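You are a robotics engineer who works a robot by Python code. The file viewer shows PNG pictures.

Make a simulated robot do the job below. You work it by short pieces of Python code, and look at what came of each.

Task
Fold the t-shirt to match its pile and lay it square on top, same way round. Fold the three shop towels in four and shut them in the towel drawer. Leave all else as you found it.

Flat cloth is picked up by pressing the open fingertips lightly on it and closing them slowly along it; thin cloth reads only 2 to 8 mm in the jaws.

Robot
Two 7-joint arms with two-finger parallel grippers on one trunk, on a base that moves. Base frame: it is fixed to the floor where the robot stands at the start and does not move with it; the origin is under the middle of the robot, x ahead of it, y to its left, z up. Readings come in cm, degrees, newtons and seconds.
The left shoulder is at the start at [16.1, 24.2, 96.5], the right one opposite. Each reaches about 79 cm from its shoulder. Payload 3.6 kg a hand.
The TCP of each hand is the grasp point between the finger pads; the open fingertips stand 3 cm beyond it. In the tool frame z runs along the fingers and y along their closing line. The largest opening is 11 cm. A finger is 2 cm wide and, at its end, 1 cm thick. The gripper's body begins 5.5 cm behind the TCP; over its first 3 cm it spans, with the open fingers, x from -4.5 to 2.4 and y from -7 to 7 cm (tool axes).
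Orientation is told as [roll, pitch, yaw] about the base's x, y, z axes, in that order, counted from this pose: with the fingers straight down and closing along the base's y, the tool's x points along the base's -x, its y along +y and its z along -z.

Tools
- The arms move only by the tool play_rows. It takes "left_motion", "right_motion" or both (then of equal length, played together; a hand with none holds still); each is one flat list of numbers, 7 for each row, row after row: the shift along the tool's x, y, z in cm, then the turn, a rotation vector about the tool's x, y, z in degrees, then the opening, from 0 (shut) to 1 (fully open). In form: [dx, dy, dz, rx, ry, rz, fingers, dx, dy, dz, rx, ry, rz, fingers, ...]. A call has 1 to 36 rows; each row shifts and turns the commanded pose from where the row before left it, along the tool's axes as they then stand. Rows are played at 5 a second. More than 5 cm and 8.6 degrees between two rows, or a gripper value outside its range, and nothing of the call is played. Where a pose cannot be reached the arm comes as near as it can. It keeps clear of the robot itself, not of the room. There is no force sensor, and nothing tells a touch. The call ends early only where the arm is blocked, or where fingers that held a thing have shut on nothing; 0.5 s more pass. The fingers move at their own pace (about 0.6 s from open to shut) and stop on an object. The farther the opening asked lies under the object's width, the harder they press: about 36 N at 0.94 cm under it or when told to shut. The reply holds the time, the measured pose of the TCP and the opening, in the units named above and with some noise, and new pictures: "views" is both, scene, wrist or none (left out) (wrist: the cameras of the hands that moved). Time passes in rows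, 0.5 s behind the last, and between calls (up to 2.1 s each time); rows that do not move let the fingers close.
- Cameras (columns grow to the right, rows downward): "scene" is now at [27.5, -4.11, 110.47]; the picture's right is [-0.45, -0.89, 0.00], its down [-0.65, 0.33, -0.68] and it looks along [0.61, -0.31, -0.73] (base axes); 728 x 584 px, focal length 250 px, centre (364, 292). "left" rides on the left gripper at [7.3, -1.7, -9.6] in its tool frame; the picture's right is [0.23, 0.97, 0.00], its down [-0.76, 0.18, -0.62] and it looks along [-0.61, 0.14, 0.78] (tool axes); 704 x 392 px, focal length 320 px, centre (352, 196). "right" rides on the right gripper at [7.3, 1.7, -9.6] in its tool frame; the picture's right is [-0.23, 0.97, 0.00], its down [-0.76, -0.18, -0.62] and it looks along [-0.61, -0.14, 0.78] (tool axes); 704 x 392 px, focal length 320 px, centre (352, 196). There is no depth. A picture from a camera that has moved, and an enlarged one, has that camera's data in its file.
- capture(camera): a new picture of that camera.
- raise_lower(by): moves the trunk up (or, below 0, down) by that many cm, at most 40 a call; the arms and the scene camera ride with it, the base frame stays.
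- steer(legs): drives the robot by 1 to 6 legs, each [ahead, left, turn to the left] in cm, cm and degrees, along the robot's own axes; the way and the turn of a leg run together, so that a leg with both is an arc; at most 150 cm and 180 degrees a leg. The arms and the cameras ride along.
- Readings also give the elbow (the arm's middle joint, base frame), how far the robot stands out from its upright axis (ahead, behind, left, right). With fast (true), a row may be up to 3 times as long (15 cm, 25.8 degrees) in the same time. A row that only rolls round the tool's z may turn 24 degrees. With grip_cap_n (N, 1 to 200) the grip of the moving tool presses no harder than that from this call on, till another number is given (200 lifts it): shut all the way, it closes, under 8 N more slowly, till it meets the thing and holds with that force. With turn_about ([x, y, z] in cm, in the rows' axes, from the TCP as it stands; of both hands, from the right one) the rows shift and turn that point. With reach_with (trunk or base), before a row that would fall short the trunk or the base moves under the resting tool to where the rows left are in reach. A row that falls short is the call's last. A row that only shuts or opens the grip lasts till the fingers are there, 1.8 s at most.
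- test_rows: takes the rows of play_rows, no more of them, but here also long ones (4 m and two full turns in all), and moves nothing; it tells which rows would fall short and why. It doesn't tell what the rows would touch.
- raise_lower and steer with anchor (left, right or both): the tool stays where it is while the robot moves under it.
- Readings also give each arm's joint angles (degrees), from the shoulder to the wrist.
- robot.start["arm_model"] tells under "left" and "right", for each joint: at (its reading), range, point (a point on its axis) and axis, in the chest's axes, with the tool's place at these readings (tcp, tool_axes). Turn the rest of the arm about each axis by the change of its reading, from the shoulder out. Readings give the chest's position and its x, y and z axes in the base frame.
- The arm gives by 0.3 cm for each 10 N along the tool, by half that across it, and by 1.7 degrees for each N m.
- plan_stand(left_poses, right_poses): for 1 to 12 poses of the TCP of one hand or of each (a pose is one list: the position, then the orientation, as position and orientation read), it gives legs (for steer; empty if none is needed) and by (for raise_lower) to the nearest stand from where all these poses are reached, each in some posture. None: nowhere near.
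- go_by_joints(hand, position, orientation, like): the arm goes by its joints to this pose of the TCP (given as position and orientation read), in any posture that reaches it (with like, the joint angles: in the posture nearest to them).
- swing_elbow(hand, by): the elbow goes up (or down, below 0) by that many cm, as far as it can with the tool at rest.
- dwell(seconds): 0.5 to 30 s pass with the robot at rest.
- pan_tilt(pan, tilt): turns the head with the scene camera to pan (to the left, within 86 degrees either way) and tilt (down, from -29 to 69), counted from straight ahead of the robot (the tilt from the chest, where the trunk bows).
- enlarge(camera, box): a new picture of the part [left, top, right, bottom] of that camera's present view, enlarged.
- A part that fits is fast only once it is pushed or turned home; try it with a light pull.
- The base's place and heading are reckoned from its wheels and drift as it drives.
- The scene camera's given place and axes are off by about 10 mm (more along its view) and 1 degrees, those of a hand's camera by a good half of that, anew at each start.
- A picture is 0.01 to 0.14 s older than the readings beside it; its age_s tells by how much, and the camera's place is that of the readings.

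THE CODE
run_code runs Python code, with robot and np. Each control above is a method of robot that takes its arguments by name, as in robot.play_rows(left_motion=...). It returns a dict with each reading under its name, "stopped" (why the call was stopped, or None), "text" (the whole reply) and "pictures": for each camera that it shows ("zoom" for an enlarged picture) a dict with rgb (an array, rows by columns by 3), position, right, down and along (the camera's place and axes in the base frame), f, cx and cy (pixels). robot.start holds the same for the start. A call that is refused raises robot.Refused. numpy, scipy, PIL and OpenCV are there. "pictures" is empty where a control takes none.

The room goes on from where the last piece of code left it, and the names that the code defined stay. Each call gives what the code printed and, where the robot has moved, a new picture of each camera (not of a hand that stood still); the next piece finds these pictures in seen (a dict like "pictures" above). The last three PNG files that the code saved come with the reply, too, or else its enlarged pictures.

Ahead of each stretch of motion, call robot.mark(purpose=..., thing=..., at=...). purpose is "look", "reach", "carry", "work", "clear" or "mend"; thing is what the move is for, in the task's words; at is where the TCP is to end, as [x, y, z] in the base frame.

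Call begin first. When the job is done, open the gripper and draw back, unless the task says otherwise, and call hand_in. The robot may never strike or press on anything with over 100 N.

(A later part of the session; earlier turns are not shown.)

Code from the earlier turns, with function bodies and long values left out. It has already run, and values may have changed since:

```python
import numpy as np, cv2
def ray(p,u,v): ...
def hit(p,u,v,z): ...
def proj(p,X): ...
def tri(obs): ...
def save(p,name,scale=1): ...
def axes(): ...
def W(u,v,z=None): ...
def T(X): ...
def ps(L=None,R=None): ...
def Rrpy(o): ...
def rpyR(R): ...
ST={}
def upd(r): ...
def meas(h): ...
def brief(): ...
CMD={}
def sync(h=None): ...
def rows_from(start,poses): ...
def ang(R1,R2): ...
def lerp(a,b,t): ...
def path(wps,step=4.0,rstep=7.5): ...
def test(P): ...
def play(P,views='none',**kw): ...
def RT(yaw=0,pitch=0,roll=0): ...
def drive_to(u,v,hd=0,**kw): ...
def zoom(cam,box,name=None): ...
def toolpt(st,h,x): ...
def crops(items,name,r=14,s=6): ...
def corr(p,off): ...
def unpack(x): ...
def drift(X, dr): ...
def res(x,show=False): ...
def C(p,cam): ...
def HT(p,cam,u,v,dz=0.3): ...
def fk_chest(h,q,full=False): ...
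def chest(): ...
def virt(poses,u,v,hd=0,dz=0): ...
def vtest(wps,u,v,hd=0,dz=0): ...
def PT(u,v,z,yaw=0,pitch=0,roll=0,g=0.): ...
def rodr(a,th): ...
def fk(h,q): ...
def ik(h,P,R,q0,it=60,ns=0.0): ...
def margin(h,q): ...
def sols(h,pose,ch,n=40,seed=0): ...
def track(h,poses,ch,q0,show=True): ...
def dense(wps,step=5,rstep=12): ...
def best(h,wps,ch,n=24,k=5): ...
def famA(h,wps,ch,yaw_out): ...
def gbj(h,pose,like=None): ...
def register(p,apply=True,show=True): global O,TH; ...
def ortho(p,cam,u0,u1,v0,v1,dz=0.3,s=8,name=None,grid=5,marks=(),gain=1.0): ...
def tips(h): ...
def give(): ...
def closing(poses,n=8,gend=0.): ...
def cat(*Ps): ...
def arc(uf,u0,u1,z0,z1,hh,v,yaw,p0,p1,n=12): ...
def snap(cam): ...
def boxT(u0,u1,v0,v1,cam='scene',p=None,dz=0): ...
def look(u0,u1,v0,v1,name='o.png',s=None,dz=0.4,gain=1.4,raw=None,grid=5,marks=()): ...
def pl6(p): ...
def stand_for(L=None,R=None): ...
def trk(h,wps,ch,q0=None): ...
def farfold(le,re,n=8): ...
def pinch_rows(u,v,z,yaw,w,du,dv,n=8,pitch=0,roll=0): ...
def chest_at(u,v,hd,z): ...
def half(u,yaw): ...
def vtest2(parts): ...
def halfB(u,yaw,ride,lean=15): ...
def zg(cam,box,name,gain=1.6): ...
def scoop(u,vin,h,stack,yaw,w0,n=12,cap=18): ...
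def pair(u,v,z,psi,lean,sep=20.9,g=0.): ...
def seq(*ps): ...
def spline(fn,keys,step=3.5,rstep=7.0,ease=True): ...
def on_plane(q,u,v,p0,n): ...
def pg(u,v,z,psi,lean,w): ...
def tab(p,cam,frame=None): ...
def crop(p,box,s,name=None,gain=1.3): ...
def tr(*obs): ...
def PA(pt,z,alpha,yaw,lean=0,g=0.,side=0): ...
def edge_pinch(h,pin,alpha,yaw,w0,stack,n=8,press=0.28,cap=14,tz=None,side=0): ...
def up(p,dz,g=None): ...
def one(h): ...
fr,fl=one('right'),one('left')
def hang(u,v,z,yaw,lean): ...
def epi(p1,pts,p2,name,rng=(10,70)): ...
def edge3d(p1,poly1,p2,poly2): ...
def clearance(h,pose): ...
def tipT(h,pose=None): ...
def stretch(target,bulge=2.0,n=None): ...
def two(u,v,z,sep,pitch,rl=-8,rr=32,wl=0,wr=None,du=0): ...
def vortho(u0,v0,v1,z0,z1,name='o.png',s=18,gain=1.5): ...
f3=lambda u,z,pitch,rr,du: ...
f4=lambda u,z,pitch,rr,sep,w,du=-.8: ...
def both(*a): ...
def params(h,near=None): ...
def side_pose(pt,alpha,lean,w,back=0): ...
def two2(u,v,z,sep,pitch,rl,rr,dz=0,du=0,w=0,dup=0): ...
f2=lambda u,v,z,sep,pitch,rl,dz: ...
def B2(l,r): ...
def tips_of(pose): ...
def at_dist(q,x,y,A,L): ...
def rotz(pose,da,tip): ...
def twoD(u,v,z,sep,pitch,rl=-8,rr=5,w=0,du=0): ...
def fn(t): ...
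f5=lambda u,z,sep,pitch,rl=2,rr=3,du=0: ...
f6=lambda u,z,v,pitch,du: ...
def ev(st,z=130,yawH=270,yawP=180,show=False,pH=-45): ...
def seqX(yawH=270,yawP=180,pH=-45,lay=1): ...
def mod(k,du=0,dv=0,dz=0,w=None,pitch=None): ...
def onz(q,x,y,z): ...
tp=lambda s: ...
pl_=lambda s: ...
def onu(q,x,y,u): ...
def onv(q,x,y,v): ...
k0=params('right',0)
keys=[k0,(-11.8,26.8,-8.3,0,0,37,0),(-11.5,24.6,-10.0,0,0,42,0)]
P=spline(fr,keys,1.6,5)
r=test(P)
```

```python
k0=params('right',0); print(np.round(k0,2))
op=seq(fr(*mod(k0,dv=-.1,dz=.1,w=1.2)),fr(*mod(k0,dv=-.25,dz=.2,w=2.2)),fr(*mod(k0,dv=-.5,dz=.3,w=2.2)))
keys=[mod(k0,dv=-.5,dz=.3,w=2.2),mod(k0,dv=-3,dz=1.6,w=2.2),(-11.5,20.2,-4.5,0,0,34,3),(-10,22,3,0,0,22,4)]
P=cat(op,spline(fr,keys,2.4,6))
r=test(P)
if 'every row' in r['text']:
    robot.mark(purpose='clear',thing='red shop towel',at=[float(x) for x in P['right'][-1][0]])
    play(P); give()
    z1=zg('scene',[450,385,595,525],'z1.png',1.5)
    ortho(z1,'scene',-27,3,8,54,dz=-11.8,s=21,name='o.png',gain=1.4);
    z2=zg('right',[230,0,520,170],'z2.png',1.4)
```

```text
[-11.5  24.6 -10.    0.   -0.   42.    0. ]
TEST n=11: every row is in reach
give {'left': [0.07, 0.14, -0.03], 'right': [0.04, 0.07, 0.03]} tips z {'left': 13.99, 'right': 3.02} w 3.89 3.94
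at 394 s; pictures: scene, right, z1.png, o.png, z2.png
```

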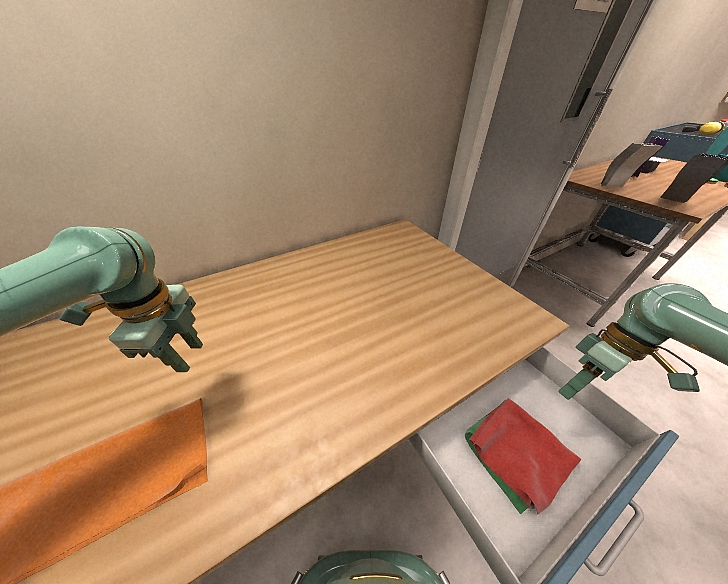

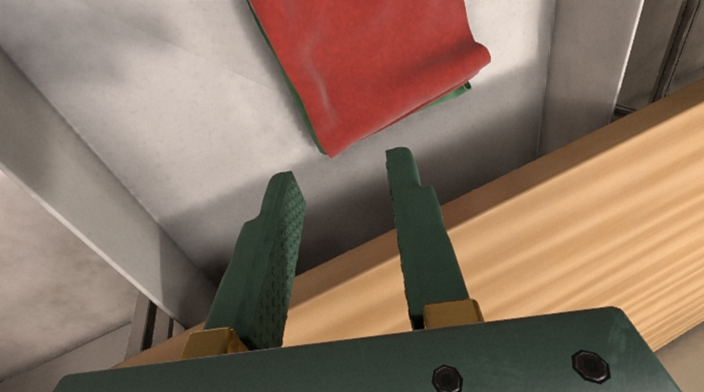

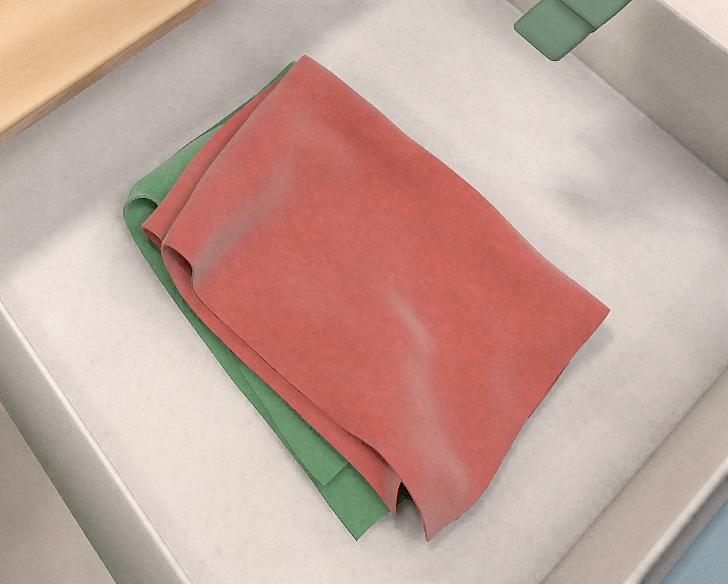

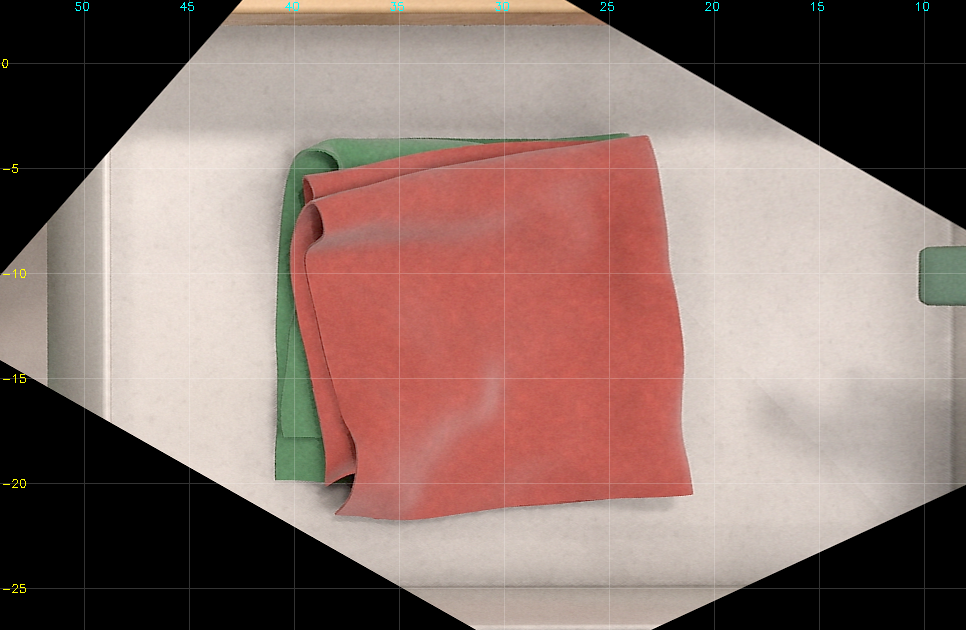

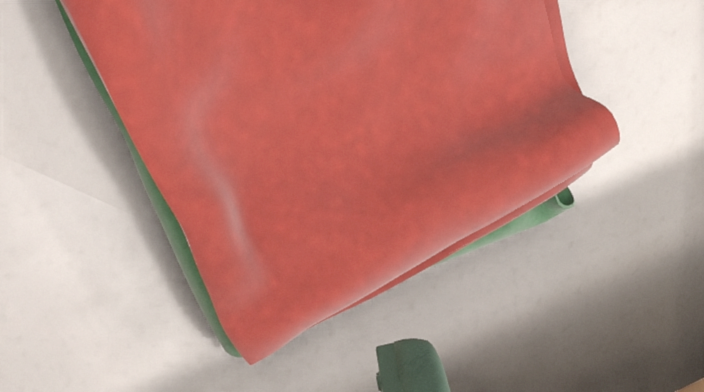

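```python
z1=zg('scene',[505,465,575,521],'z1.png',2.0)
z2=zg('scene',[460,415,530,471],'z2.png',2.0)
zo=look(4,34,82,128,name='o.png',dz=0.4)
```

```text
at 394 s; pictures: z1.png, z2.png, o.png
```

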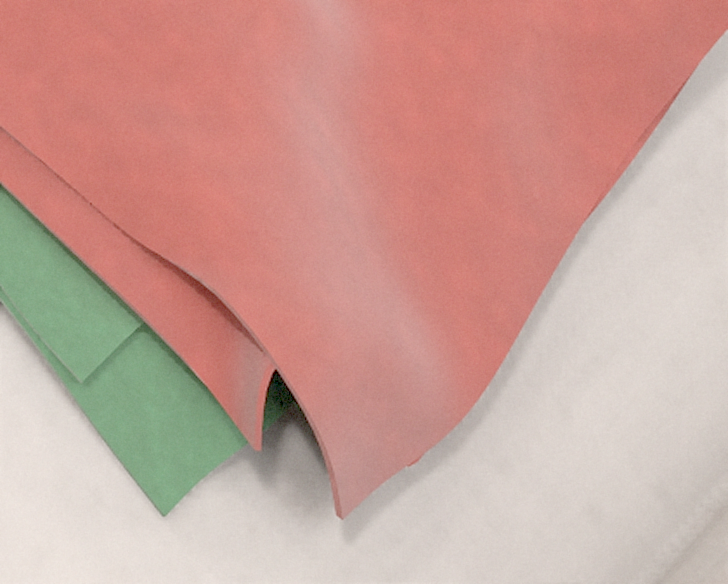

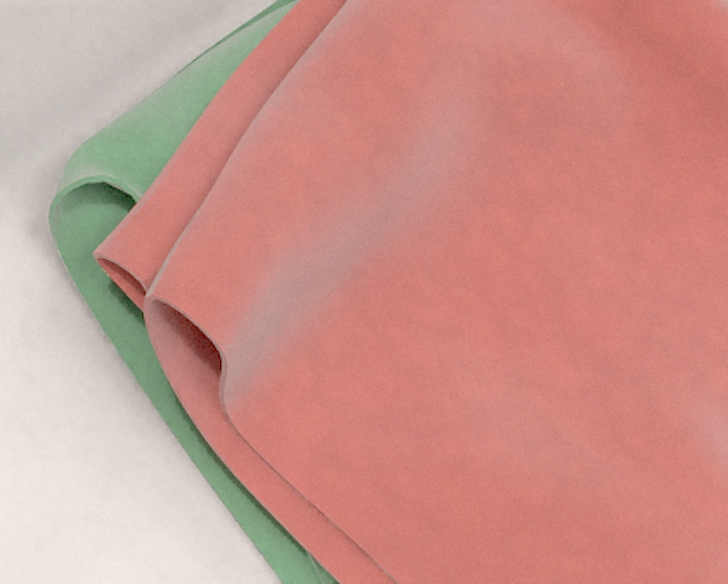

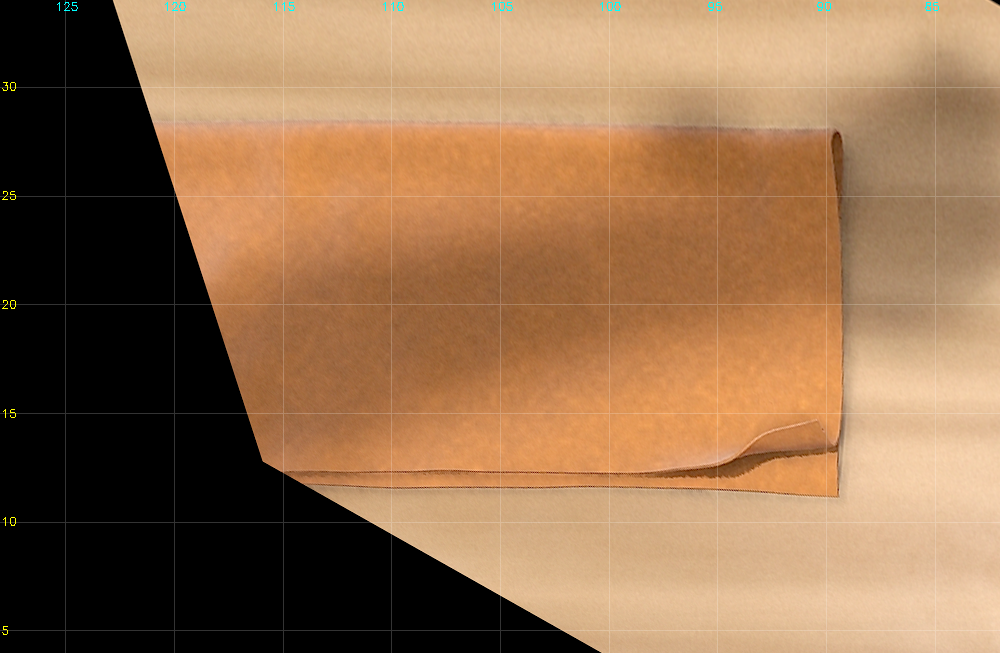

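```python
print(np.round(params('left'),1))
OC=(20.3,105.4)
cur_st=(-25.4,77.2,-29.6)
for yw in(0,-180):
  pick=[PT(24,97,9,(yw-120)/2),PT(*OC,3,yw),PT(*OC,0,yw),PT(*OC,18,yw)]
  for st in((-26,77,-70),(-26,76,-80),(-26,78,-60)):
    lay=[PT(15,55,20,yw-20),PT(-8,30,18,yw,0,-15),PT(-12,23,6,yw,0,-18),PT(-12,23.5,3,yw,0,-20),PT(-12,32,-4.6,yw,0,-28),PT(-12,37.5,-9,yw,0,-35),PT(-12,41,4,yw,0,-20)]
    print(yw,end=' '); vtest2([({'left':pick},cur_st),({'left':lay},st)])
```

```text
[  27.5   85.4   14.  -119.4   -0.2   -0.     4. ]
0 [(-25.4, 77.2, -29.6), (-26, 77, -70)] left hand would fall short: row 9, 10, 11 (row 9: joint 3, 7 at its end (1 is at the shoulder); short by 9.9 cm and 7.0 degrees; another posture of the arm reaches the last pose; with reach_with the robot looks for a place from which the rows are in reach)
0 [(-25.4, 77.2, -29.6), (-26, 76, -80)] left hand would fall short: row 8, 9, 10, 11 (row 8: joint 3, 7 at its end (1 is at the shoulder); short by 3.0 cm and 2.0 degrees; another posture of the arm reaches the last pose; with reach_with the robot looks for a place from which the rows are in reach)
0 [(-25.4, 77.2, -29.6), (-26, 78, -60)] every row is in reach
-180 [(-25.4, 77.2, -29.6), (-26, 77, -70)] every row is in reach
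-180 [(-25.4, 77.2, -29.6), (-26, 76, -80)] every row is in reach
-180 [(-25.4, 77.2, -29.6), (-26, 78, -60)] every row is in reach
at 394 s; pictures: scene
```

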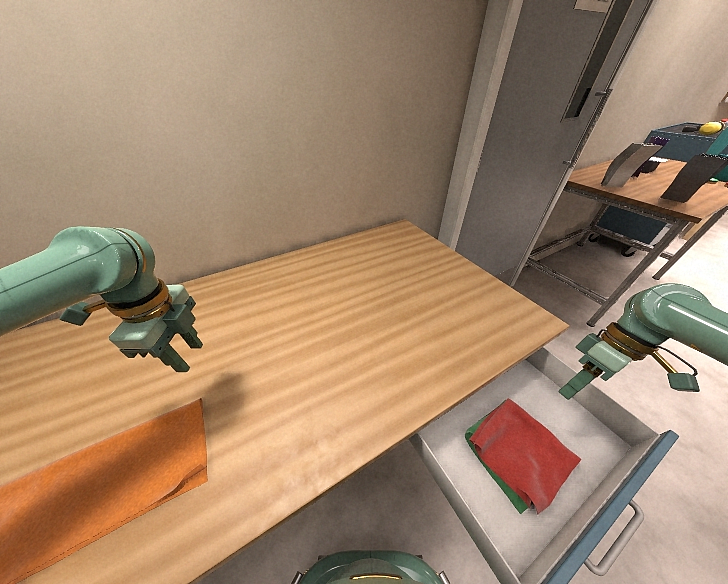

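```python
k0=params('left')
OC=(20.1,105.5)
keys=[k0,(24,96,10,-150,0,0,4.6),(OC[0],OC[1],3.5,-180,0,0,5)]
P=spline(fl,keys,3.5,7)
r=test(cat(P,{'left':[PT(OC[0]+1.3,OC[1],-.2,-180,0,0,g=5/11),PT(OC[0],OC[1],19,-180,0,0,g=5/11)]}))
if 'every row' in r['text']:
    robot.mark(purpose='reach',thing='orange shop towel',at=[float(x) for x in PT(*OC,0,-180)[0]])
    play(P); brief()
    p=snap('left'); ortho(p,'left',4,34,82,128,dz=0.4,s=20,name='o.png',marks=[t[:2] for t in tips_of(CMD['left'])])
```

```text
TEST n=12: every row is in reach
t 397.0 stopped None
left T [ 20.07 105.56  88.52] o [0.2, -0.1, 158.0] w 4.81 q [50.4, 105.3, -79.0, 126.7, 94.9, -64.6, -106.3] elb [  4.71 123.44 124.4 ]
right T [-10.03  20.93  87.81] o [22.0, -0.2, -22.2] w 3.94 q [45.4, 69.4, -49.1, 89.8, 127.9, -104.5, 16.4] elb [-36.97  23.36 110.91]
base [54.4, 34.93, -51.5] [-25.4   77.21] chest [-21.08  74.8  120.3 ] bow 7.7 travel [-31.6, 44.7] out [50.0, 31.0, 61.0, 59.0]
at 397 s; pictures: scene, left, o.png
```

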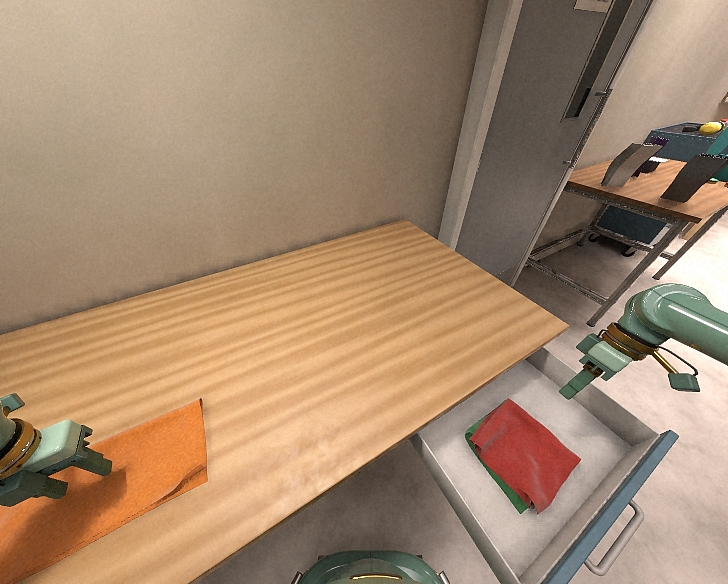

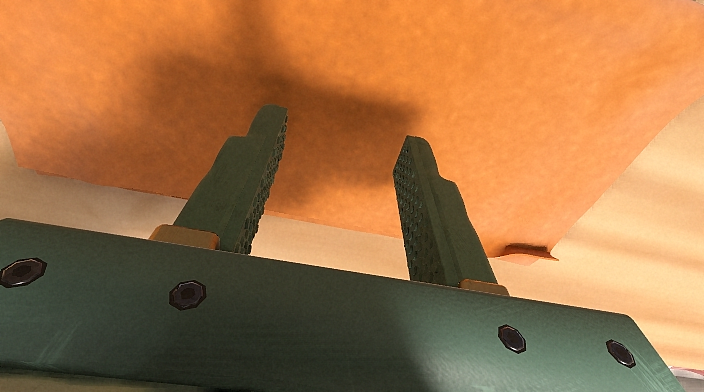

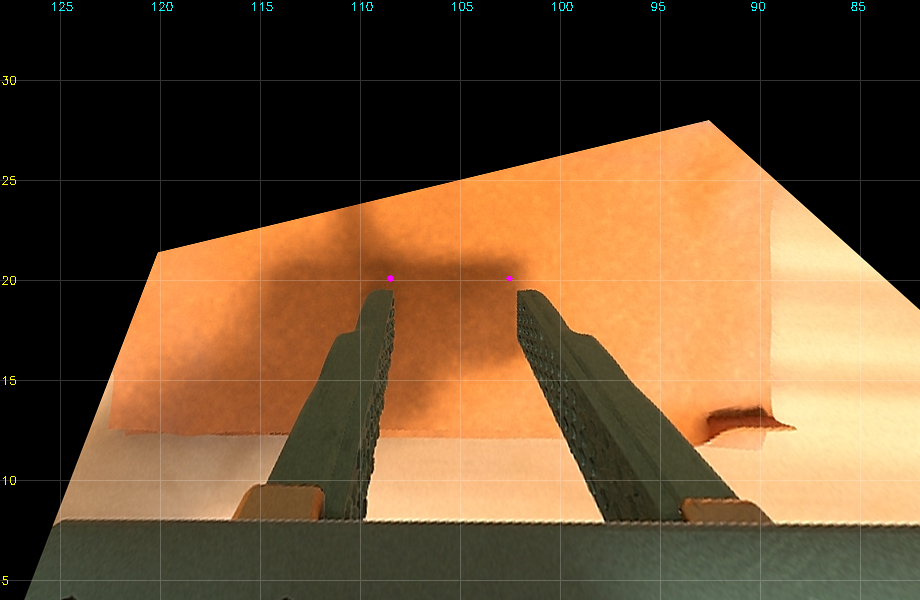

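```python
OC=(20.4,105.8); zp=0.0; yw=-181
p0=PT(*OC,zp,yw,0,0,g=5/11)
robot.mark(purpose='reach',thing='orange shop towel',at=[float(x) for x in p0[0]])
play(path({'left':[up(p0,0.9),p0]},[2,.9])); give()
g=(meas('left')[0]-CMD['left'][0])[2]
if 0.17<g<0.5:
    robot.mark(purpose='work',thing='orange shop towel',at=[float(x) for x in up(p0,6)[0]])
    rows=[PT(OC[0]+0.12*(i+1),OC[1],zp,yw,0,0,g=w/11) for i,w in enumerate((4.4,3.8,3.2,2.6,2.0,1.4,0.6,0.0,0.0,0.0))]
    play({'left':rows}); give(); print(ST['t'])
    z1=zg('scene',[0,380,240,572],'z1.png',1.3)
```

```text
give {'left': [-0.03, 0.01, 0.13], 'right': [-0.05, 0.08, 0.05]} tips z {'left': 0.13, 'right': 3.05} w 4.78 3.94
at 398 s; pictures: scene, left
```

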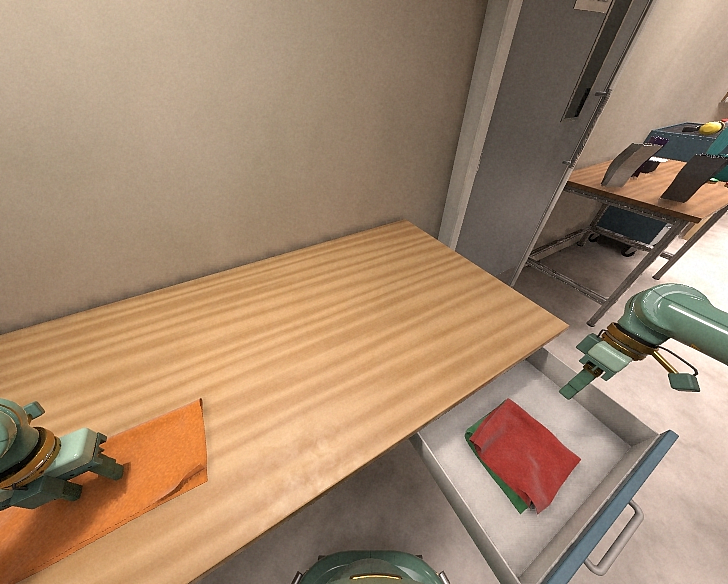

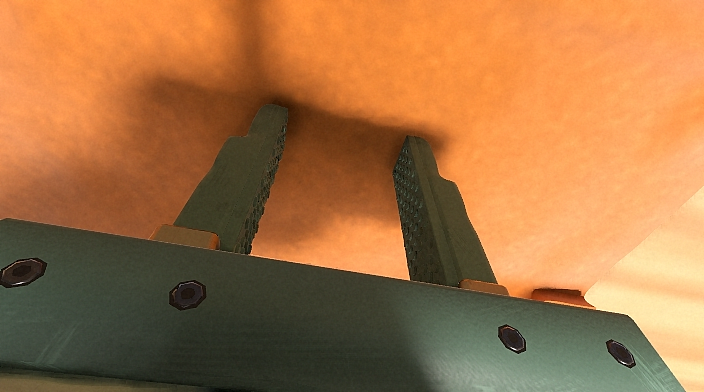

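```python
zp=-0.13
robot.mark(purpose='work',thing='orange shop towel',at=[float(x) for x in up(p0,6)[0]])
rows=[PT(OC[0],OC[1],zp,yw,0,0,g=5/11)]+[PT(OC[0]+0.12*(i+1),OC[1],zp,yw,0,0,g=w/11) for i,w in enumerate((4.4,3.8,3.2,2.6,2.0,1.4,0.6,0.0,0.0,0.0))]
play({'left':rows}); give(); print(ST['t'])
z1=zg('scene',[0,380,240,572],'z1.png',1.3)
```

```text
give {'left': [-0.16, 0.07, 0.23], 'right': [-0.08, 0.08, 0.04]} tips z {'left': 0.1, 'right': 3.04} w 0.2 3.94
400.4
at 400 s; pictures: scene, left, z1.png
```

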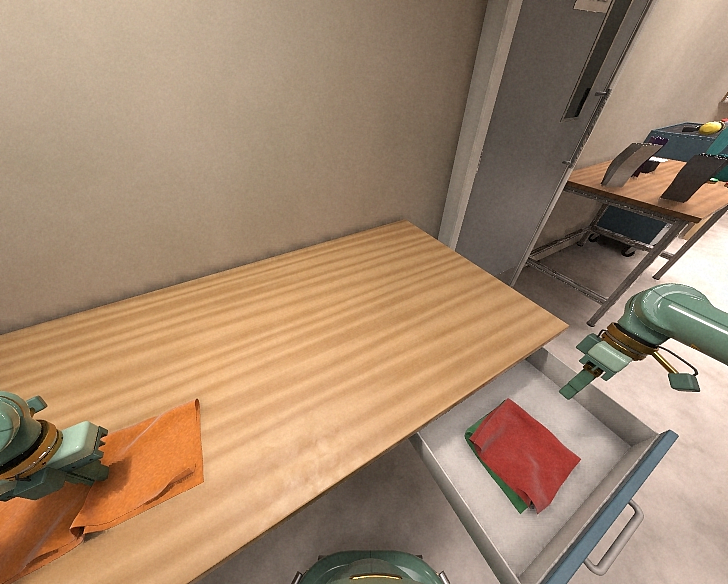

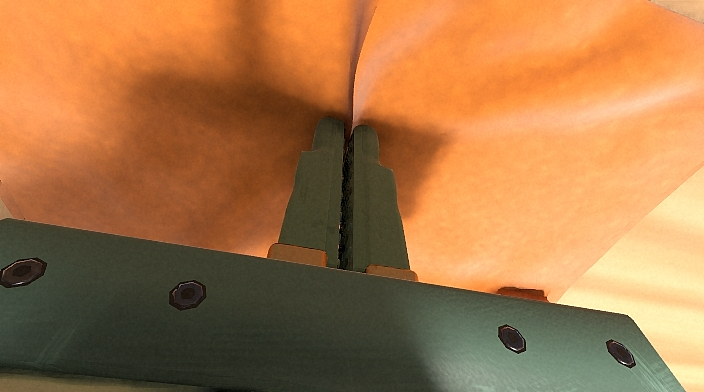

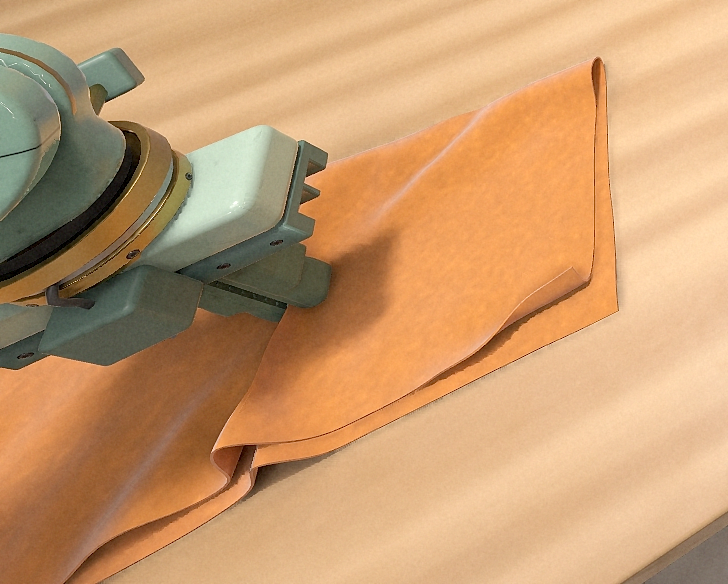

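```python
c=CMD['left']
play({'left':[up(c,z) for z in(0.5,1.5,2.6,3.3)]}); give()
z1=zg('scene',[0,392,240,584],'z1.png',1.3)
```

```text
give {'left': [0.03, 0.02, -0.02], 'right': [-0.01, 0.08, 0.07]} tips z {'left': 3.15, 'right': 3.07} w 0.2 3.94
at 402 s; pictures: scene, left, z1.png
```

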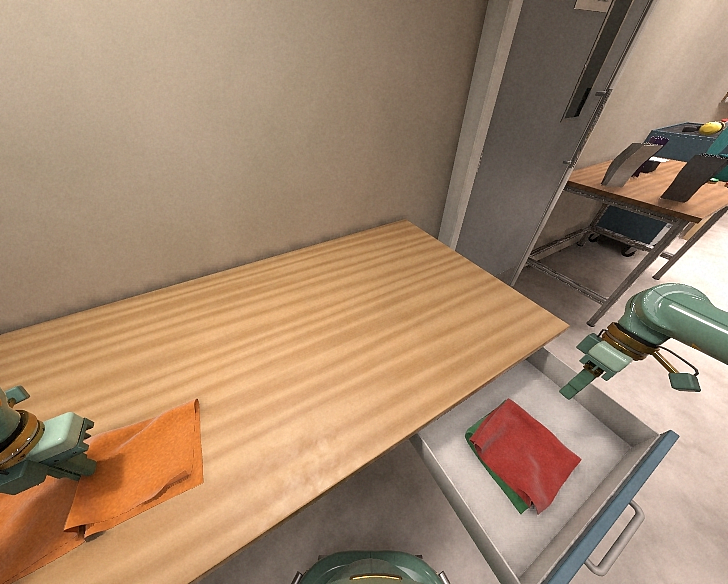

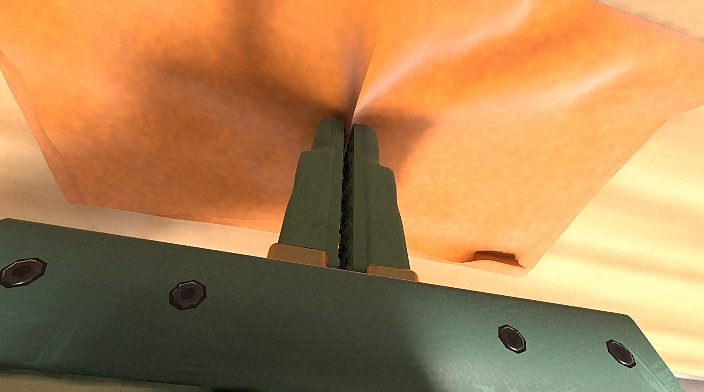

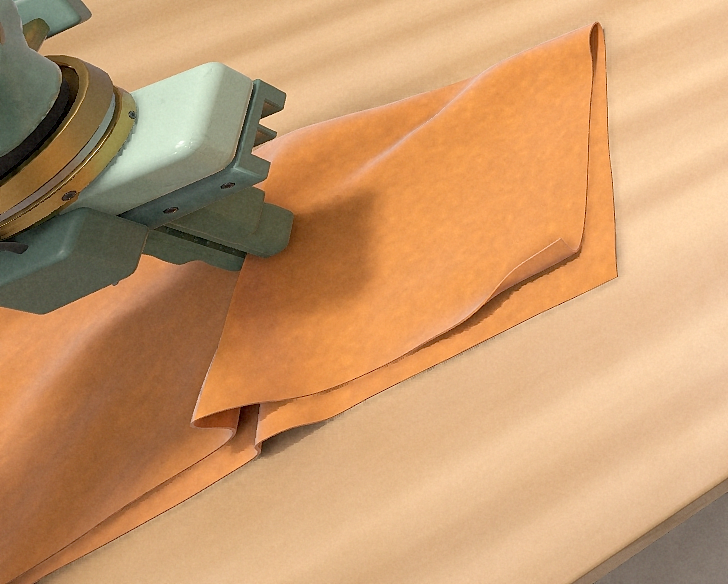

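```python
k0=params('left',-180); print(np.round(k0,2))
u0=k0[0]
rows=[PT(u0,OC[1],z,yw,0,0,g=0) for z in(2.2,1.0,0.3,0.03)]
rows+=[PT(u0-0.17*(i+1),OC[1],0.03,yw,0,0,g=w/11) for i,w in enumerate((1.3,2.4,3.5,4.6,5.7,6.8,7.0))]
rows+=[PT(u0-1.19,OC[1],-0.14,yw,0,0,g=7/11),PT(u0-1.19,OC[1],-0.3,yw,0,0,g=7/11)]
robot.mark(purpose='mend',thing='orange shop towel',at=[float(x) for x in rows[-1][0]])
play({'left':rows}); give()
z1=zg('scene',[0,392,240,584],'z1.png',1.3)
p=snap('left'); ortho(p,'left',4,34,82,128,dz=0.3,s=20,name='o.png',marks=[t[:2] for t in tips_of(CMD['left'])]);
```

```text
[  21.6   105.8     3.17 -181.      0.      0.      0.  ]
ERR left [ 0.11 -0.06  0.42] 0.4
give {'left': [0.11, -0.06, 0.42], 'right': [-0.06, 0.06, 0.03]} tips z {'left': 0.12, 'right': 3.03} w 6.99 3.94
at 405 s; pictures: scene, left, z1.png, o.png
```

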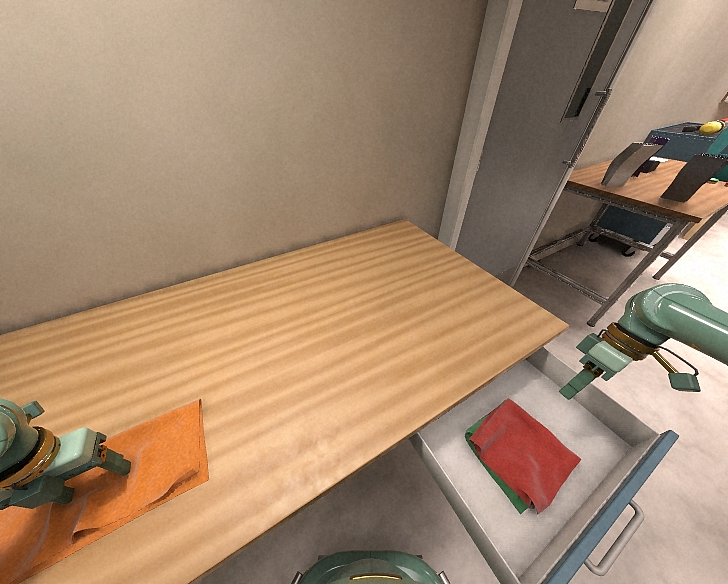

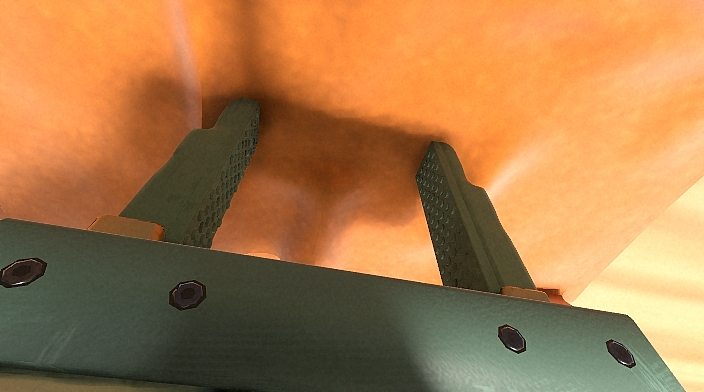

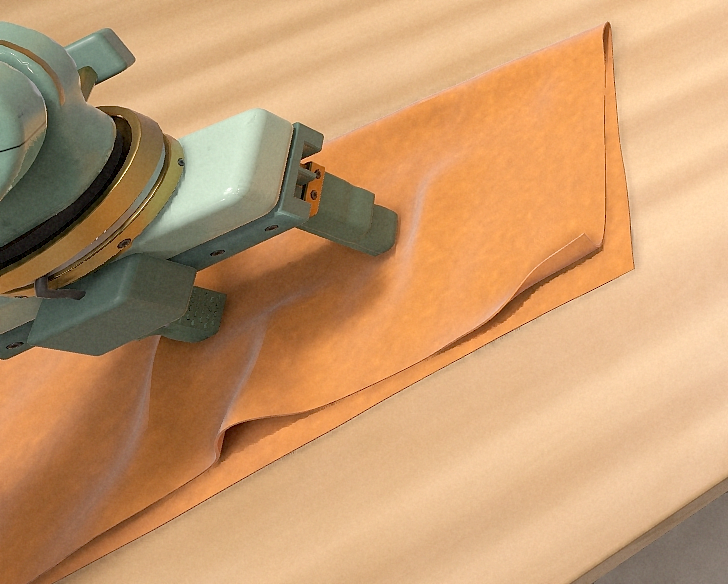

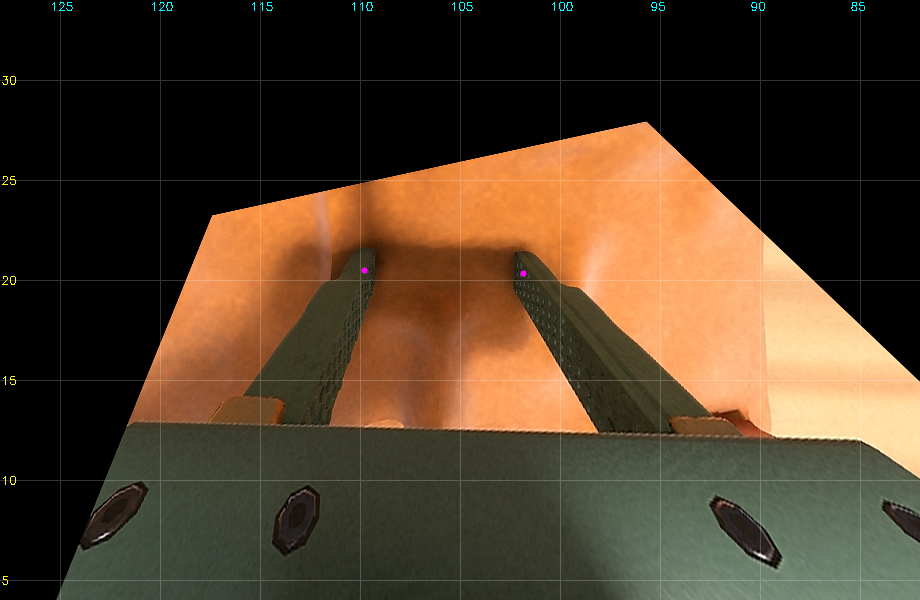

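```python
u1=u0-1.19
rows=[PT(u1-0.11*(i+1),OC[1],-0.3,yw,0,0,g=w/11) for i,w in enumerate((6.4,5.8,5.2,4.6,4.0,3.4,2.8,2.2,1.5,0.6,0.0,0.0,0.0))]
robot.mark(purpose='mend',thing='orange shop towel',at=[float(x) for x in rows[-1][0]])
play({'left':rows}); give(); print(ST['t'])
z1=zg('scene',[0,392,240,584],'z1.png',1.3)
```

```text
ERR left [ 0.24 -0.1   0.45] 0.2
give {'left': [0.24, -0.1, 0.45], 'right': [-0.04, 0.06, 0.03]} tips z {'left': 0.15, 'right': 3.03} w 0.61 3.94
407.4
at 407 s; pictures: scene, left, z1.png
```

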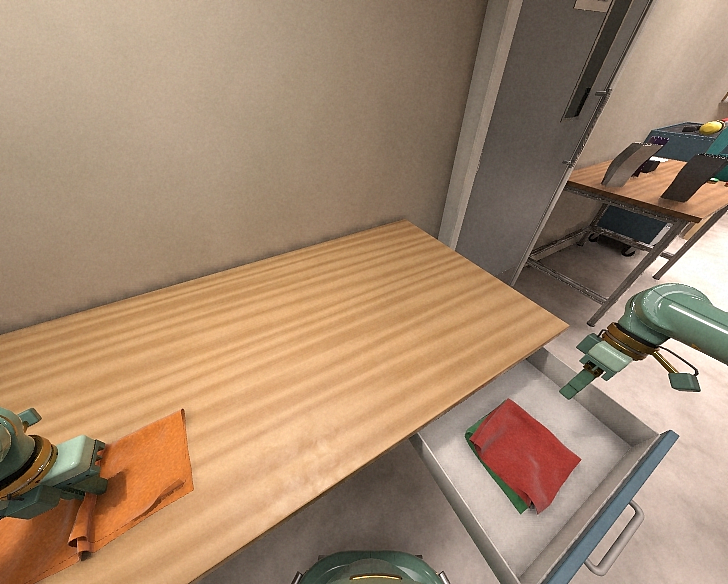

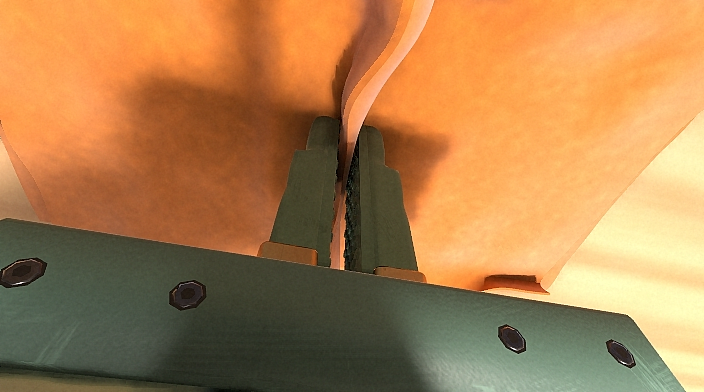

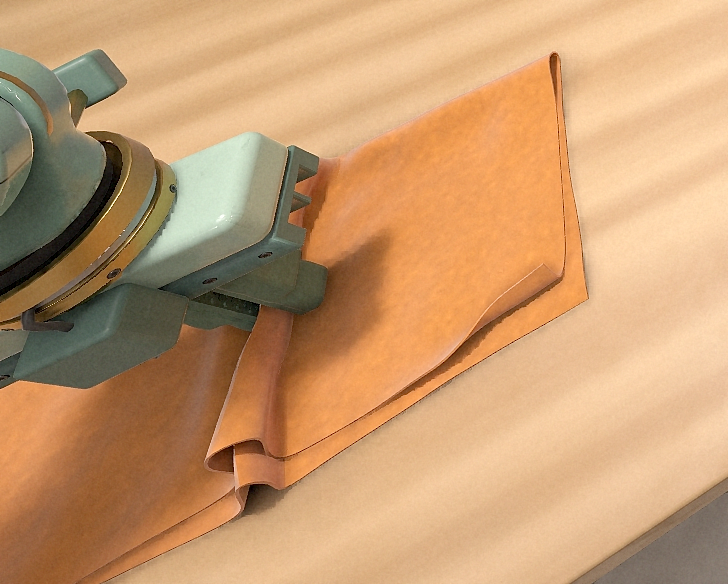

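```python
c=CMD['left']
robot.mark(purpose='work',thing='orange shop towel',at=[float(x) for x in up(c,17.5)[0]])
P={'left':[up(c,z) for z in(0.6,1.7,3.5,5.7,8,10.5,13,15,16.6,17.5)]}
r=test(P)
if 'every row' in r['text']:
    play({'left':P['left'][:5]}); give()
    z1=zg('scene',[0,392,240,584],'z1.png',1.3)
```

```text
TEST n=10: every row is in reach
give {'left': [0.02, -0.02, 0.02], 'right': [0.01, 0.05, 0.06]} tips z {'left': 7.72, 'right': 3.06} w 0.55 3.94
at 409 s; pictures: scene, left, z1.png
```

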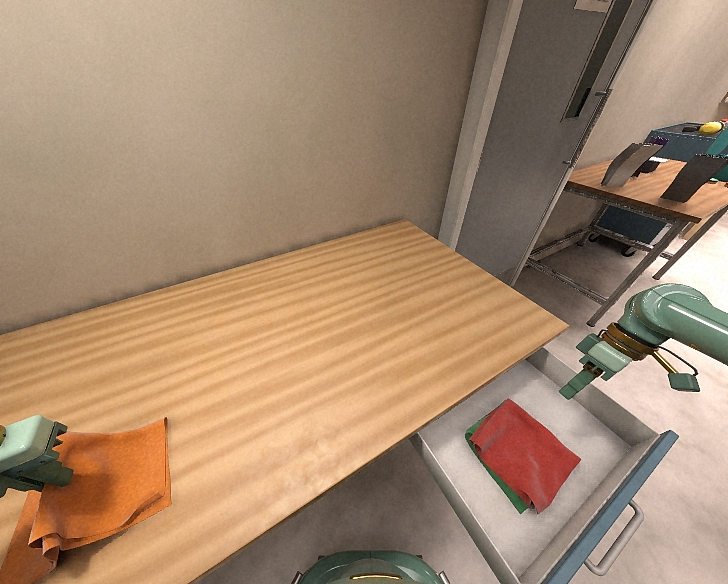

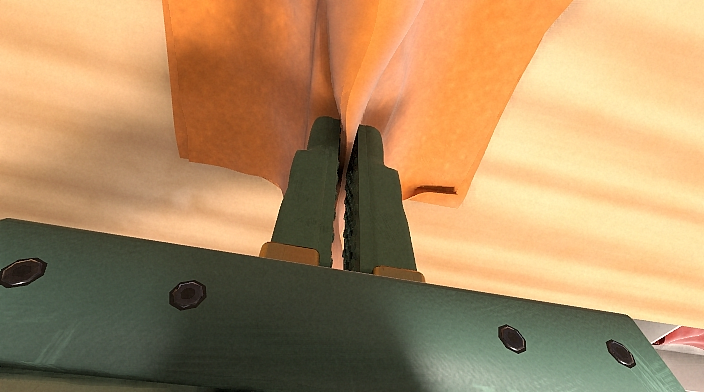

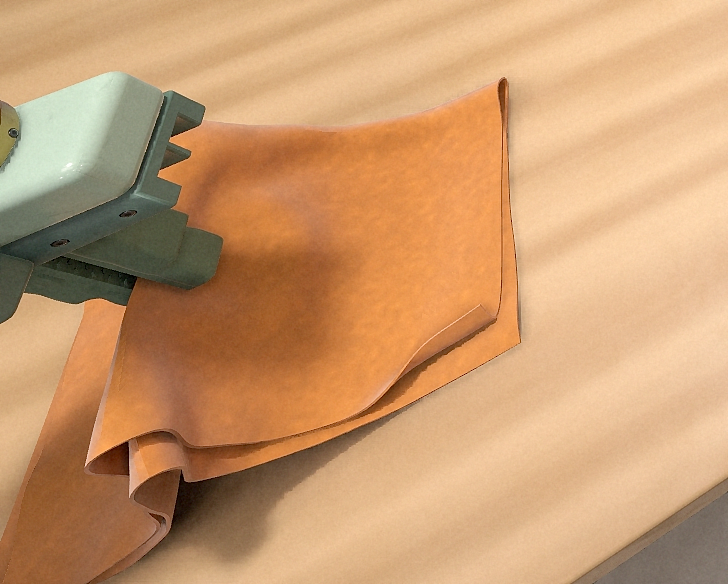

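```python
k0=params('left',-180); print(np.round(k0,1))
keys=[k0,(19.3,105,14.5,-180,0,0,0),(20.5,99,18,-175,0,0,0),(23,85,18.5,-160,0,0,0)]
P=spline(fl,keys,3.4,7)
ST2=(-26,77,-66)
lay=[PT(5,40,18,-180,0,-8),PT(-10,28,17,-180,-3,-15),PT(-12.5,23,6,-180,-5,-18),PT(-12.5,23.5,3,-180,-5,-20),PT(-12.5,32,-4.6,-180,-5,-28),PT(-12.5,37,-9,-180,-5,-38),PT(-12.5,41,4,-180,-5,-20)]
vtest2([({'left':P['left']},cur_st),({'left':lay},ST2)])
r=test(P)
if 'every row' in r['text']:
    robot.mark(purpose='carry',thing='orange shop towel',at=[float(x) for x in PT(-12.5,37,-9,-180,-5,-38)[0]])
    play(P)
    r=drive_to(*ST2); print(r['stopped'])
    s=snap('scene'); register(s); brief()
```

```text
[  19.   105.8    7.7 -181.     0.     0.     0. ]
[(-25.4, 77.2, -29.6), (-26, 77, -66)] every row is in reach
TEST n=10: every row is in reach
None
reg [ 0.06 -0.32 -0.12] {'F': (35, -0.03), 'B': (23, 0.18), 'R': (47, 0.02)}
t 413.6 stopped None
left T [ 17.6   54.56 103.44] o [-0.1, 0.0, 141.0] w 0.41 q [63.7, 64.6, -45.1, 126.6, 140.9, -140.4, -20.5] elb [ 29.43  79.31 113.29]
right T [-47.24  22.92  87.84] o [22.0, -0.2, -59.0] w 3.94 q [45.3, 69.4, -49.1, 89.8, 127.9, -104.4, 16.3] elb [-67.43  40.93 110.91]
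base [53.6, 34.78, -88.3] [-26.13  76.95] chest [-23.93  72.75 120.33] bow 7.7 travel [-31.7, 44.7] out [50.0, 28.0, 59.0, 59.0]
at 414 s; pictures: scene, right, left
```

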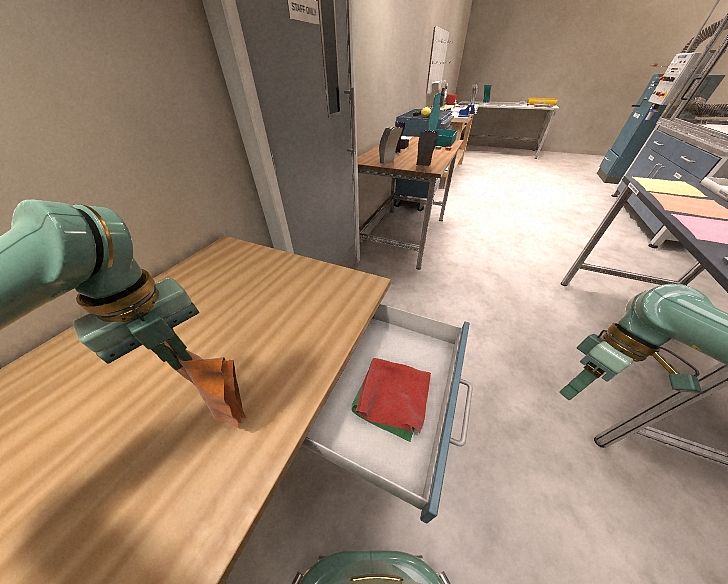

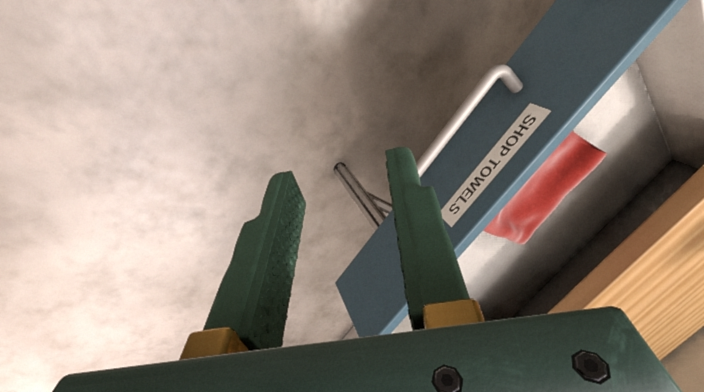

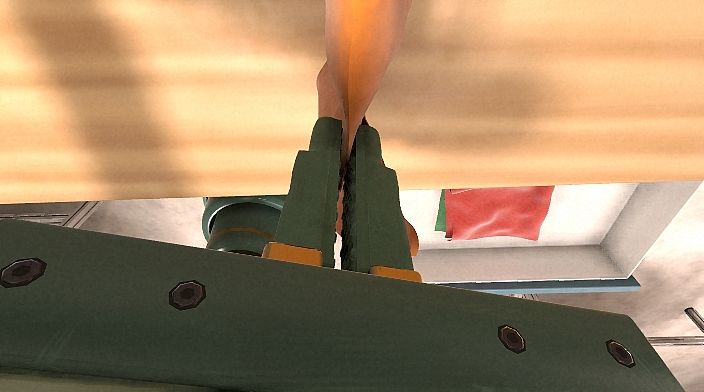

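```python
z1=zg('scene',[290,295,500,530],'z1.png',1.4)
ortho(z1,'scene',-34,3,2,58,dz=-11.8,s=17,name='o.png',gain=1.4);
qs=tab(z1,'scene'); print(qs['position'])
z2=zg('scene',[150,330,270,440],'z2.png',1.5)
```

```text
[-18.85  63.23  53.59]
at 416 s; pictures: z1.png, o.png, z2.png
```

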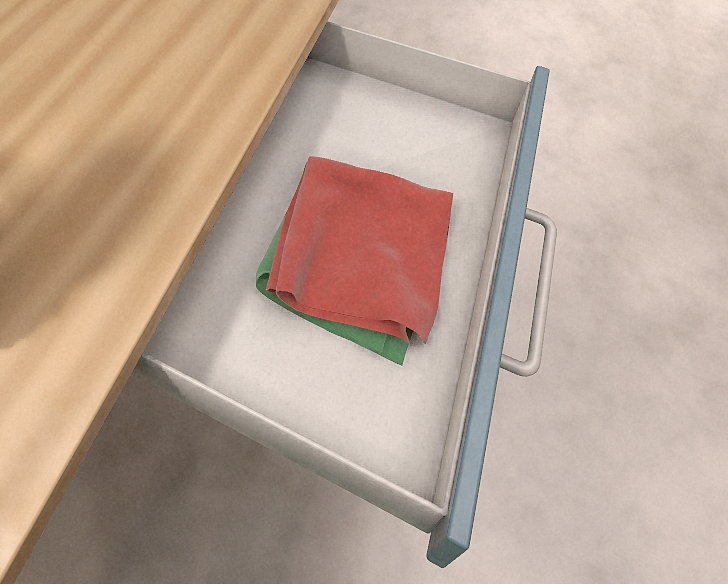

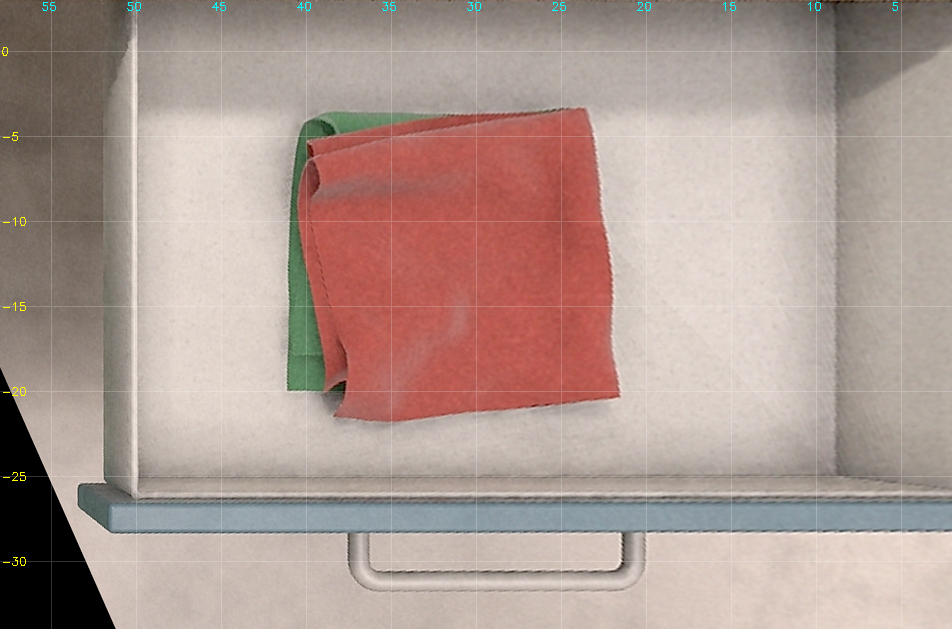

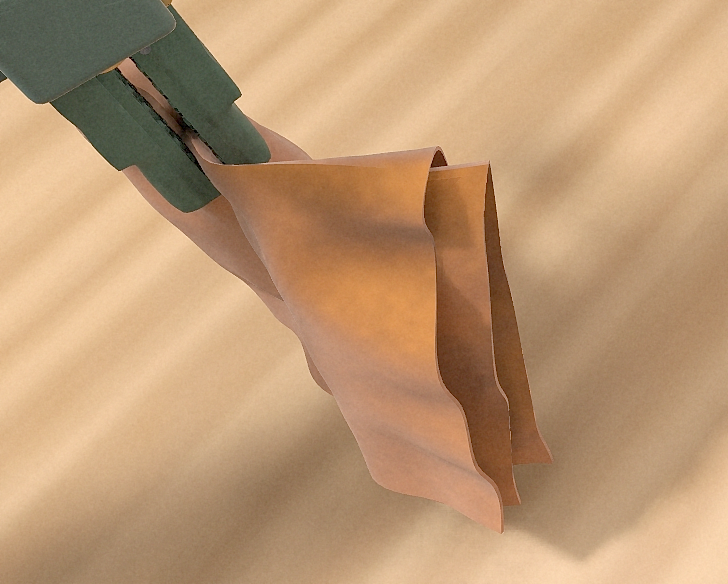

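```python
k0=params('left',-180); print(np.round(k0,1))
UO=-11.9
keys=[k0,(6,40,18,-186,-2,-6,0),(-7,28,16,-181,-5,-14,0),(UO,23.2,8.5,-180,-6,-18,0),(UO,22.6,4.5,-180,-6,-19,0),(UO,23.2,1.8,-180,-6,-20,0),(UO,27,-1.2,-180,-6,-24,0),(UO,31.5,-4.9,-180,-6,-30,0)]
P1=spline(fl,keys[:4],3.4,7)
r=test(cat(P1,seq(*[fl(*k) for k in keys[4:]],fl(UO,36.3,-9,-180,-6,-38))))
print([tipT('left',p).round(0).tolist() for p in P1['left']])
if 'every row' in r['text']:
    play(P1); brief()
    z1=zg('scene',[300,300,480,460],'z1.png',1.4)
```

```text
[  17.6   54.6   18.4 -196.6   -0.     0.1    0. ]
TEST n=20: every row is in reach
[[17.0, 53.0, 18.0], [15.0, 50.0, 18.0], [13.0, 48.0, 18.0], [11.0, 45.0, 18.0], [8.0, 43.0, 18.0], [6.0, 40.0, 18.0], [4.0, 38.0, 18.0], [1.0, 35.0, 18.0], [-1.0, 33.0, 17.0], [-4.0, 31.0, 17.0], [-6.0, 29.0, 16.0], [-8.0, 27.0, 15.0], [-10.0, 25.0, 13.0], [-11.0, 24.0, 10.0], [-12.0, 23.0, 8.0]]
t 419.9 stopped None
left T [-12.21  24.2   93.39] o [18.0, 6.0, 157.5] w 0.41 q [70.5, -8.2, -67.3, 68.2, 74.9, -112.9, -13.0] elb [  3.7   52.59 107.1 ]
right T [-47.23  22.86  87.82] o [22.0, -0.2, -58.9] w 3.94 q [45.4, 69.5, -49.1, 89.9, 128.0, -104.5, 16.4] elb [-67.4   40.83 110.91]
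base [53.6, 34.78, -88.3] [-26.13  76.95] chest [-23.98  72.65 120.23] bow 7.7 travel [-31.7, 44.7] out [58.0, 28.0, 30.0, 59.0]
at 420 s; pictures: scene, left, z1.png
```

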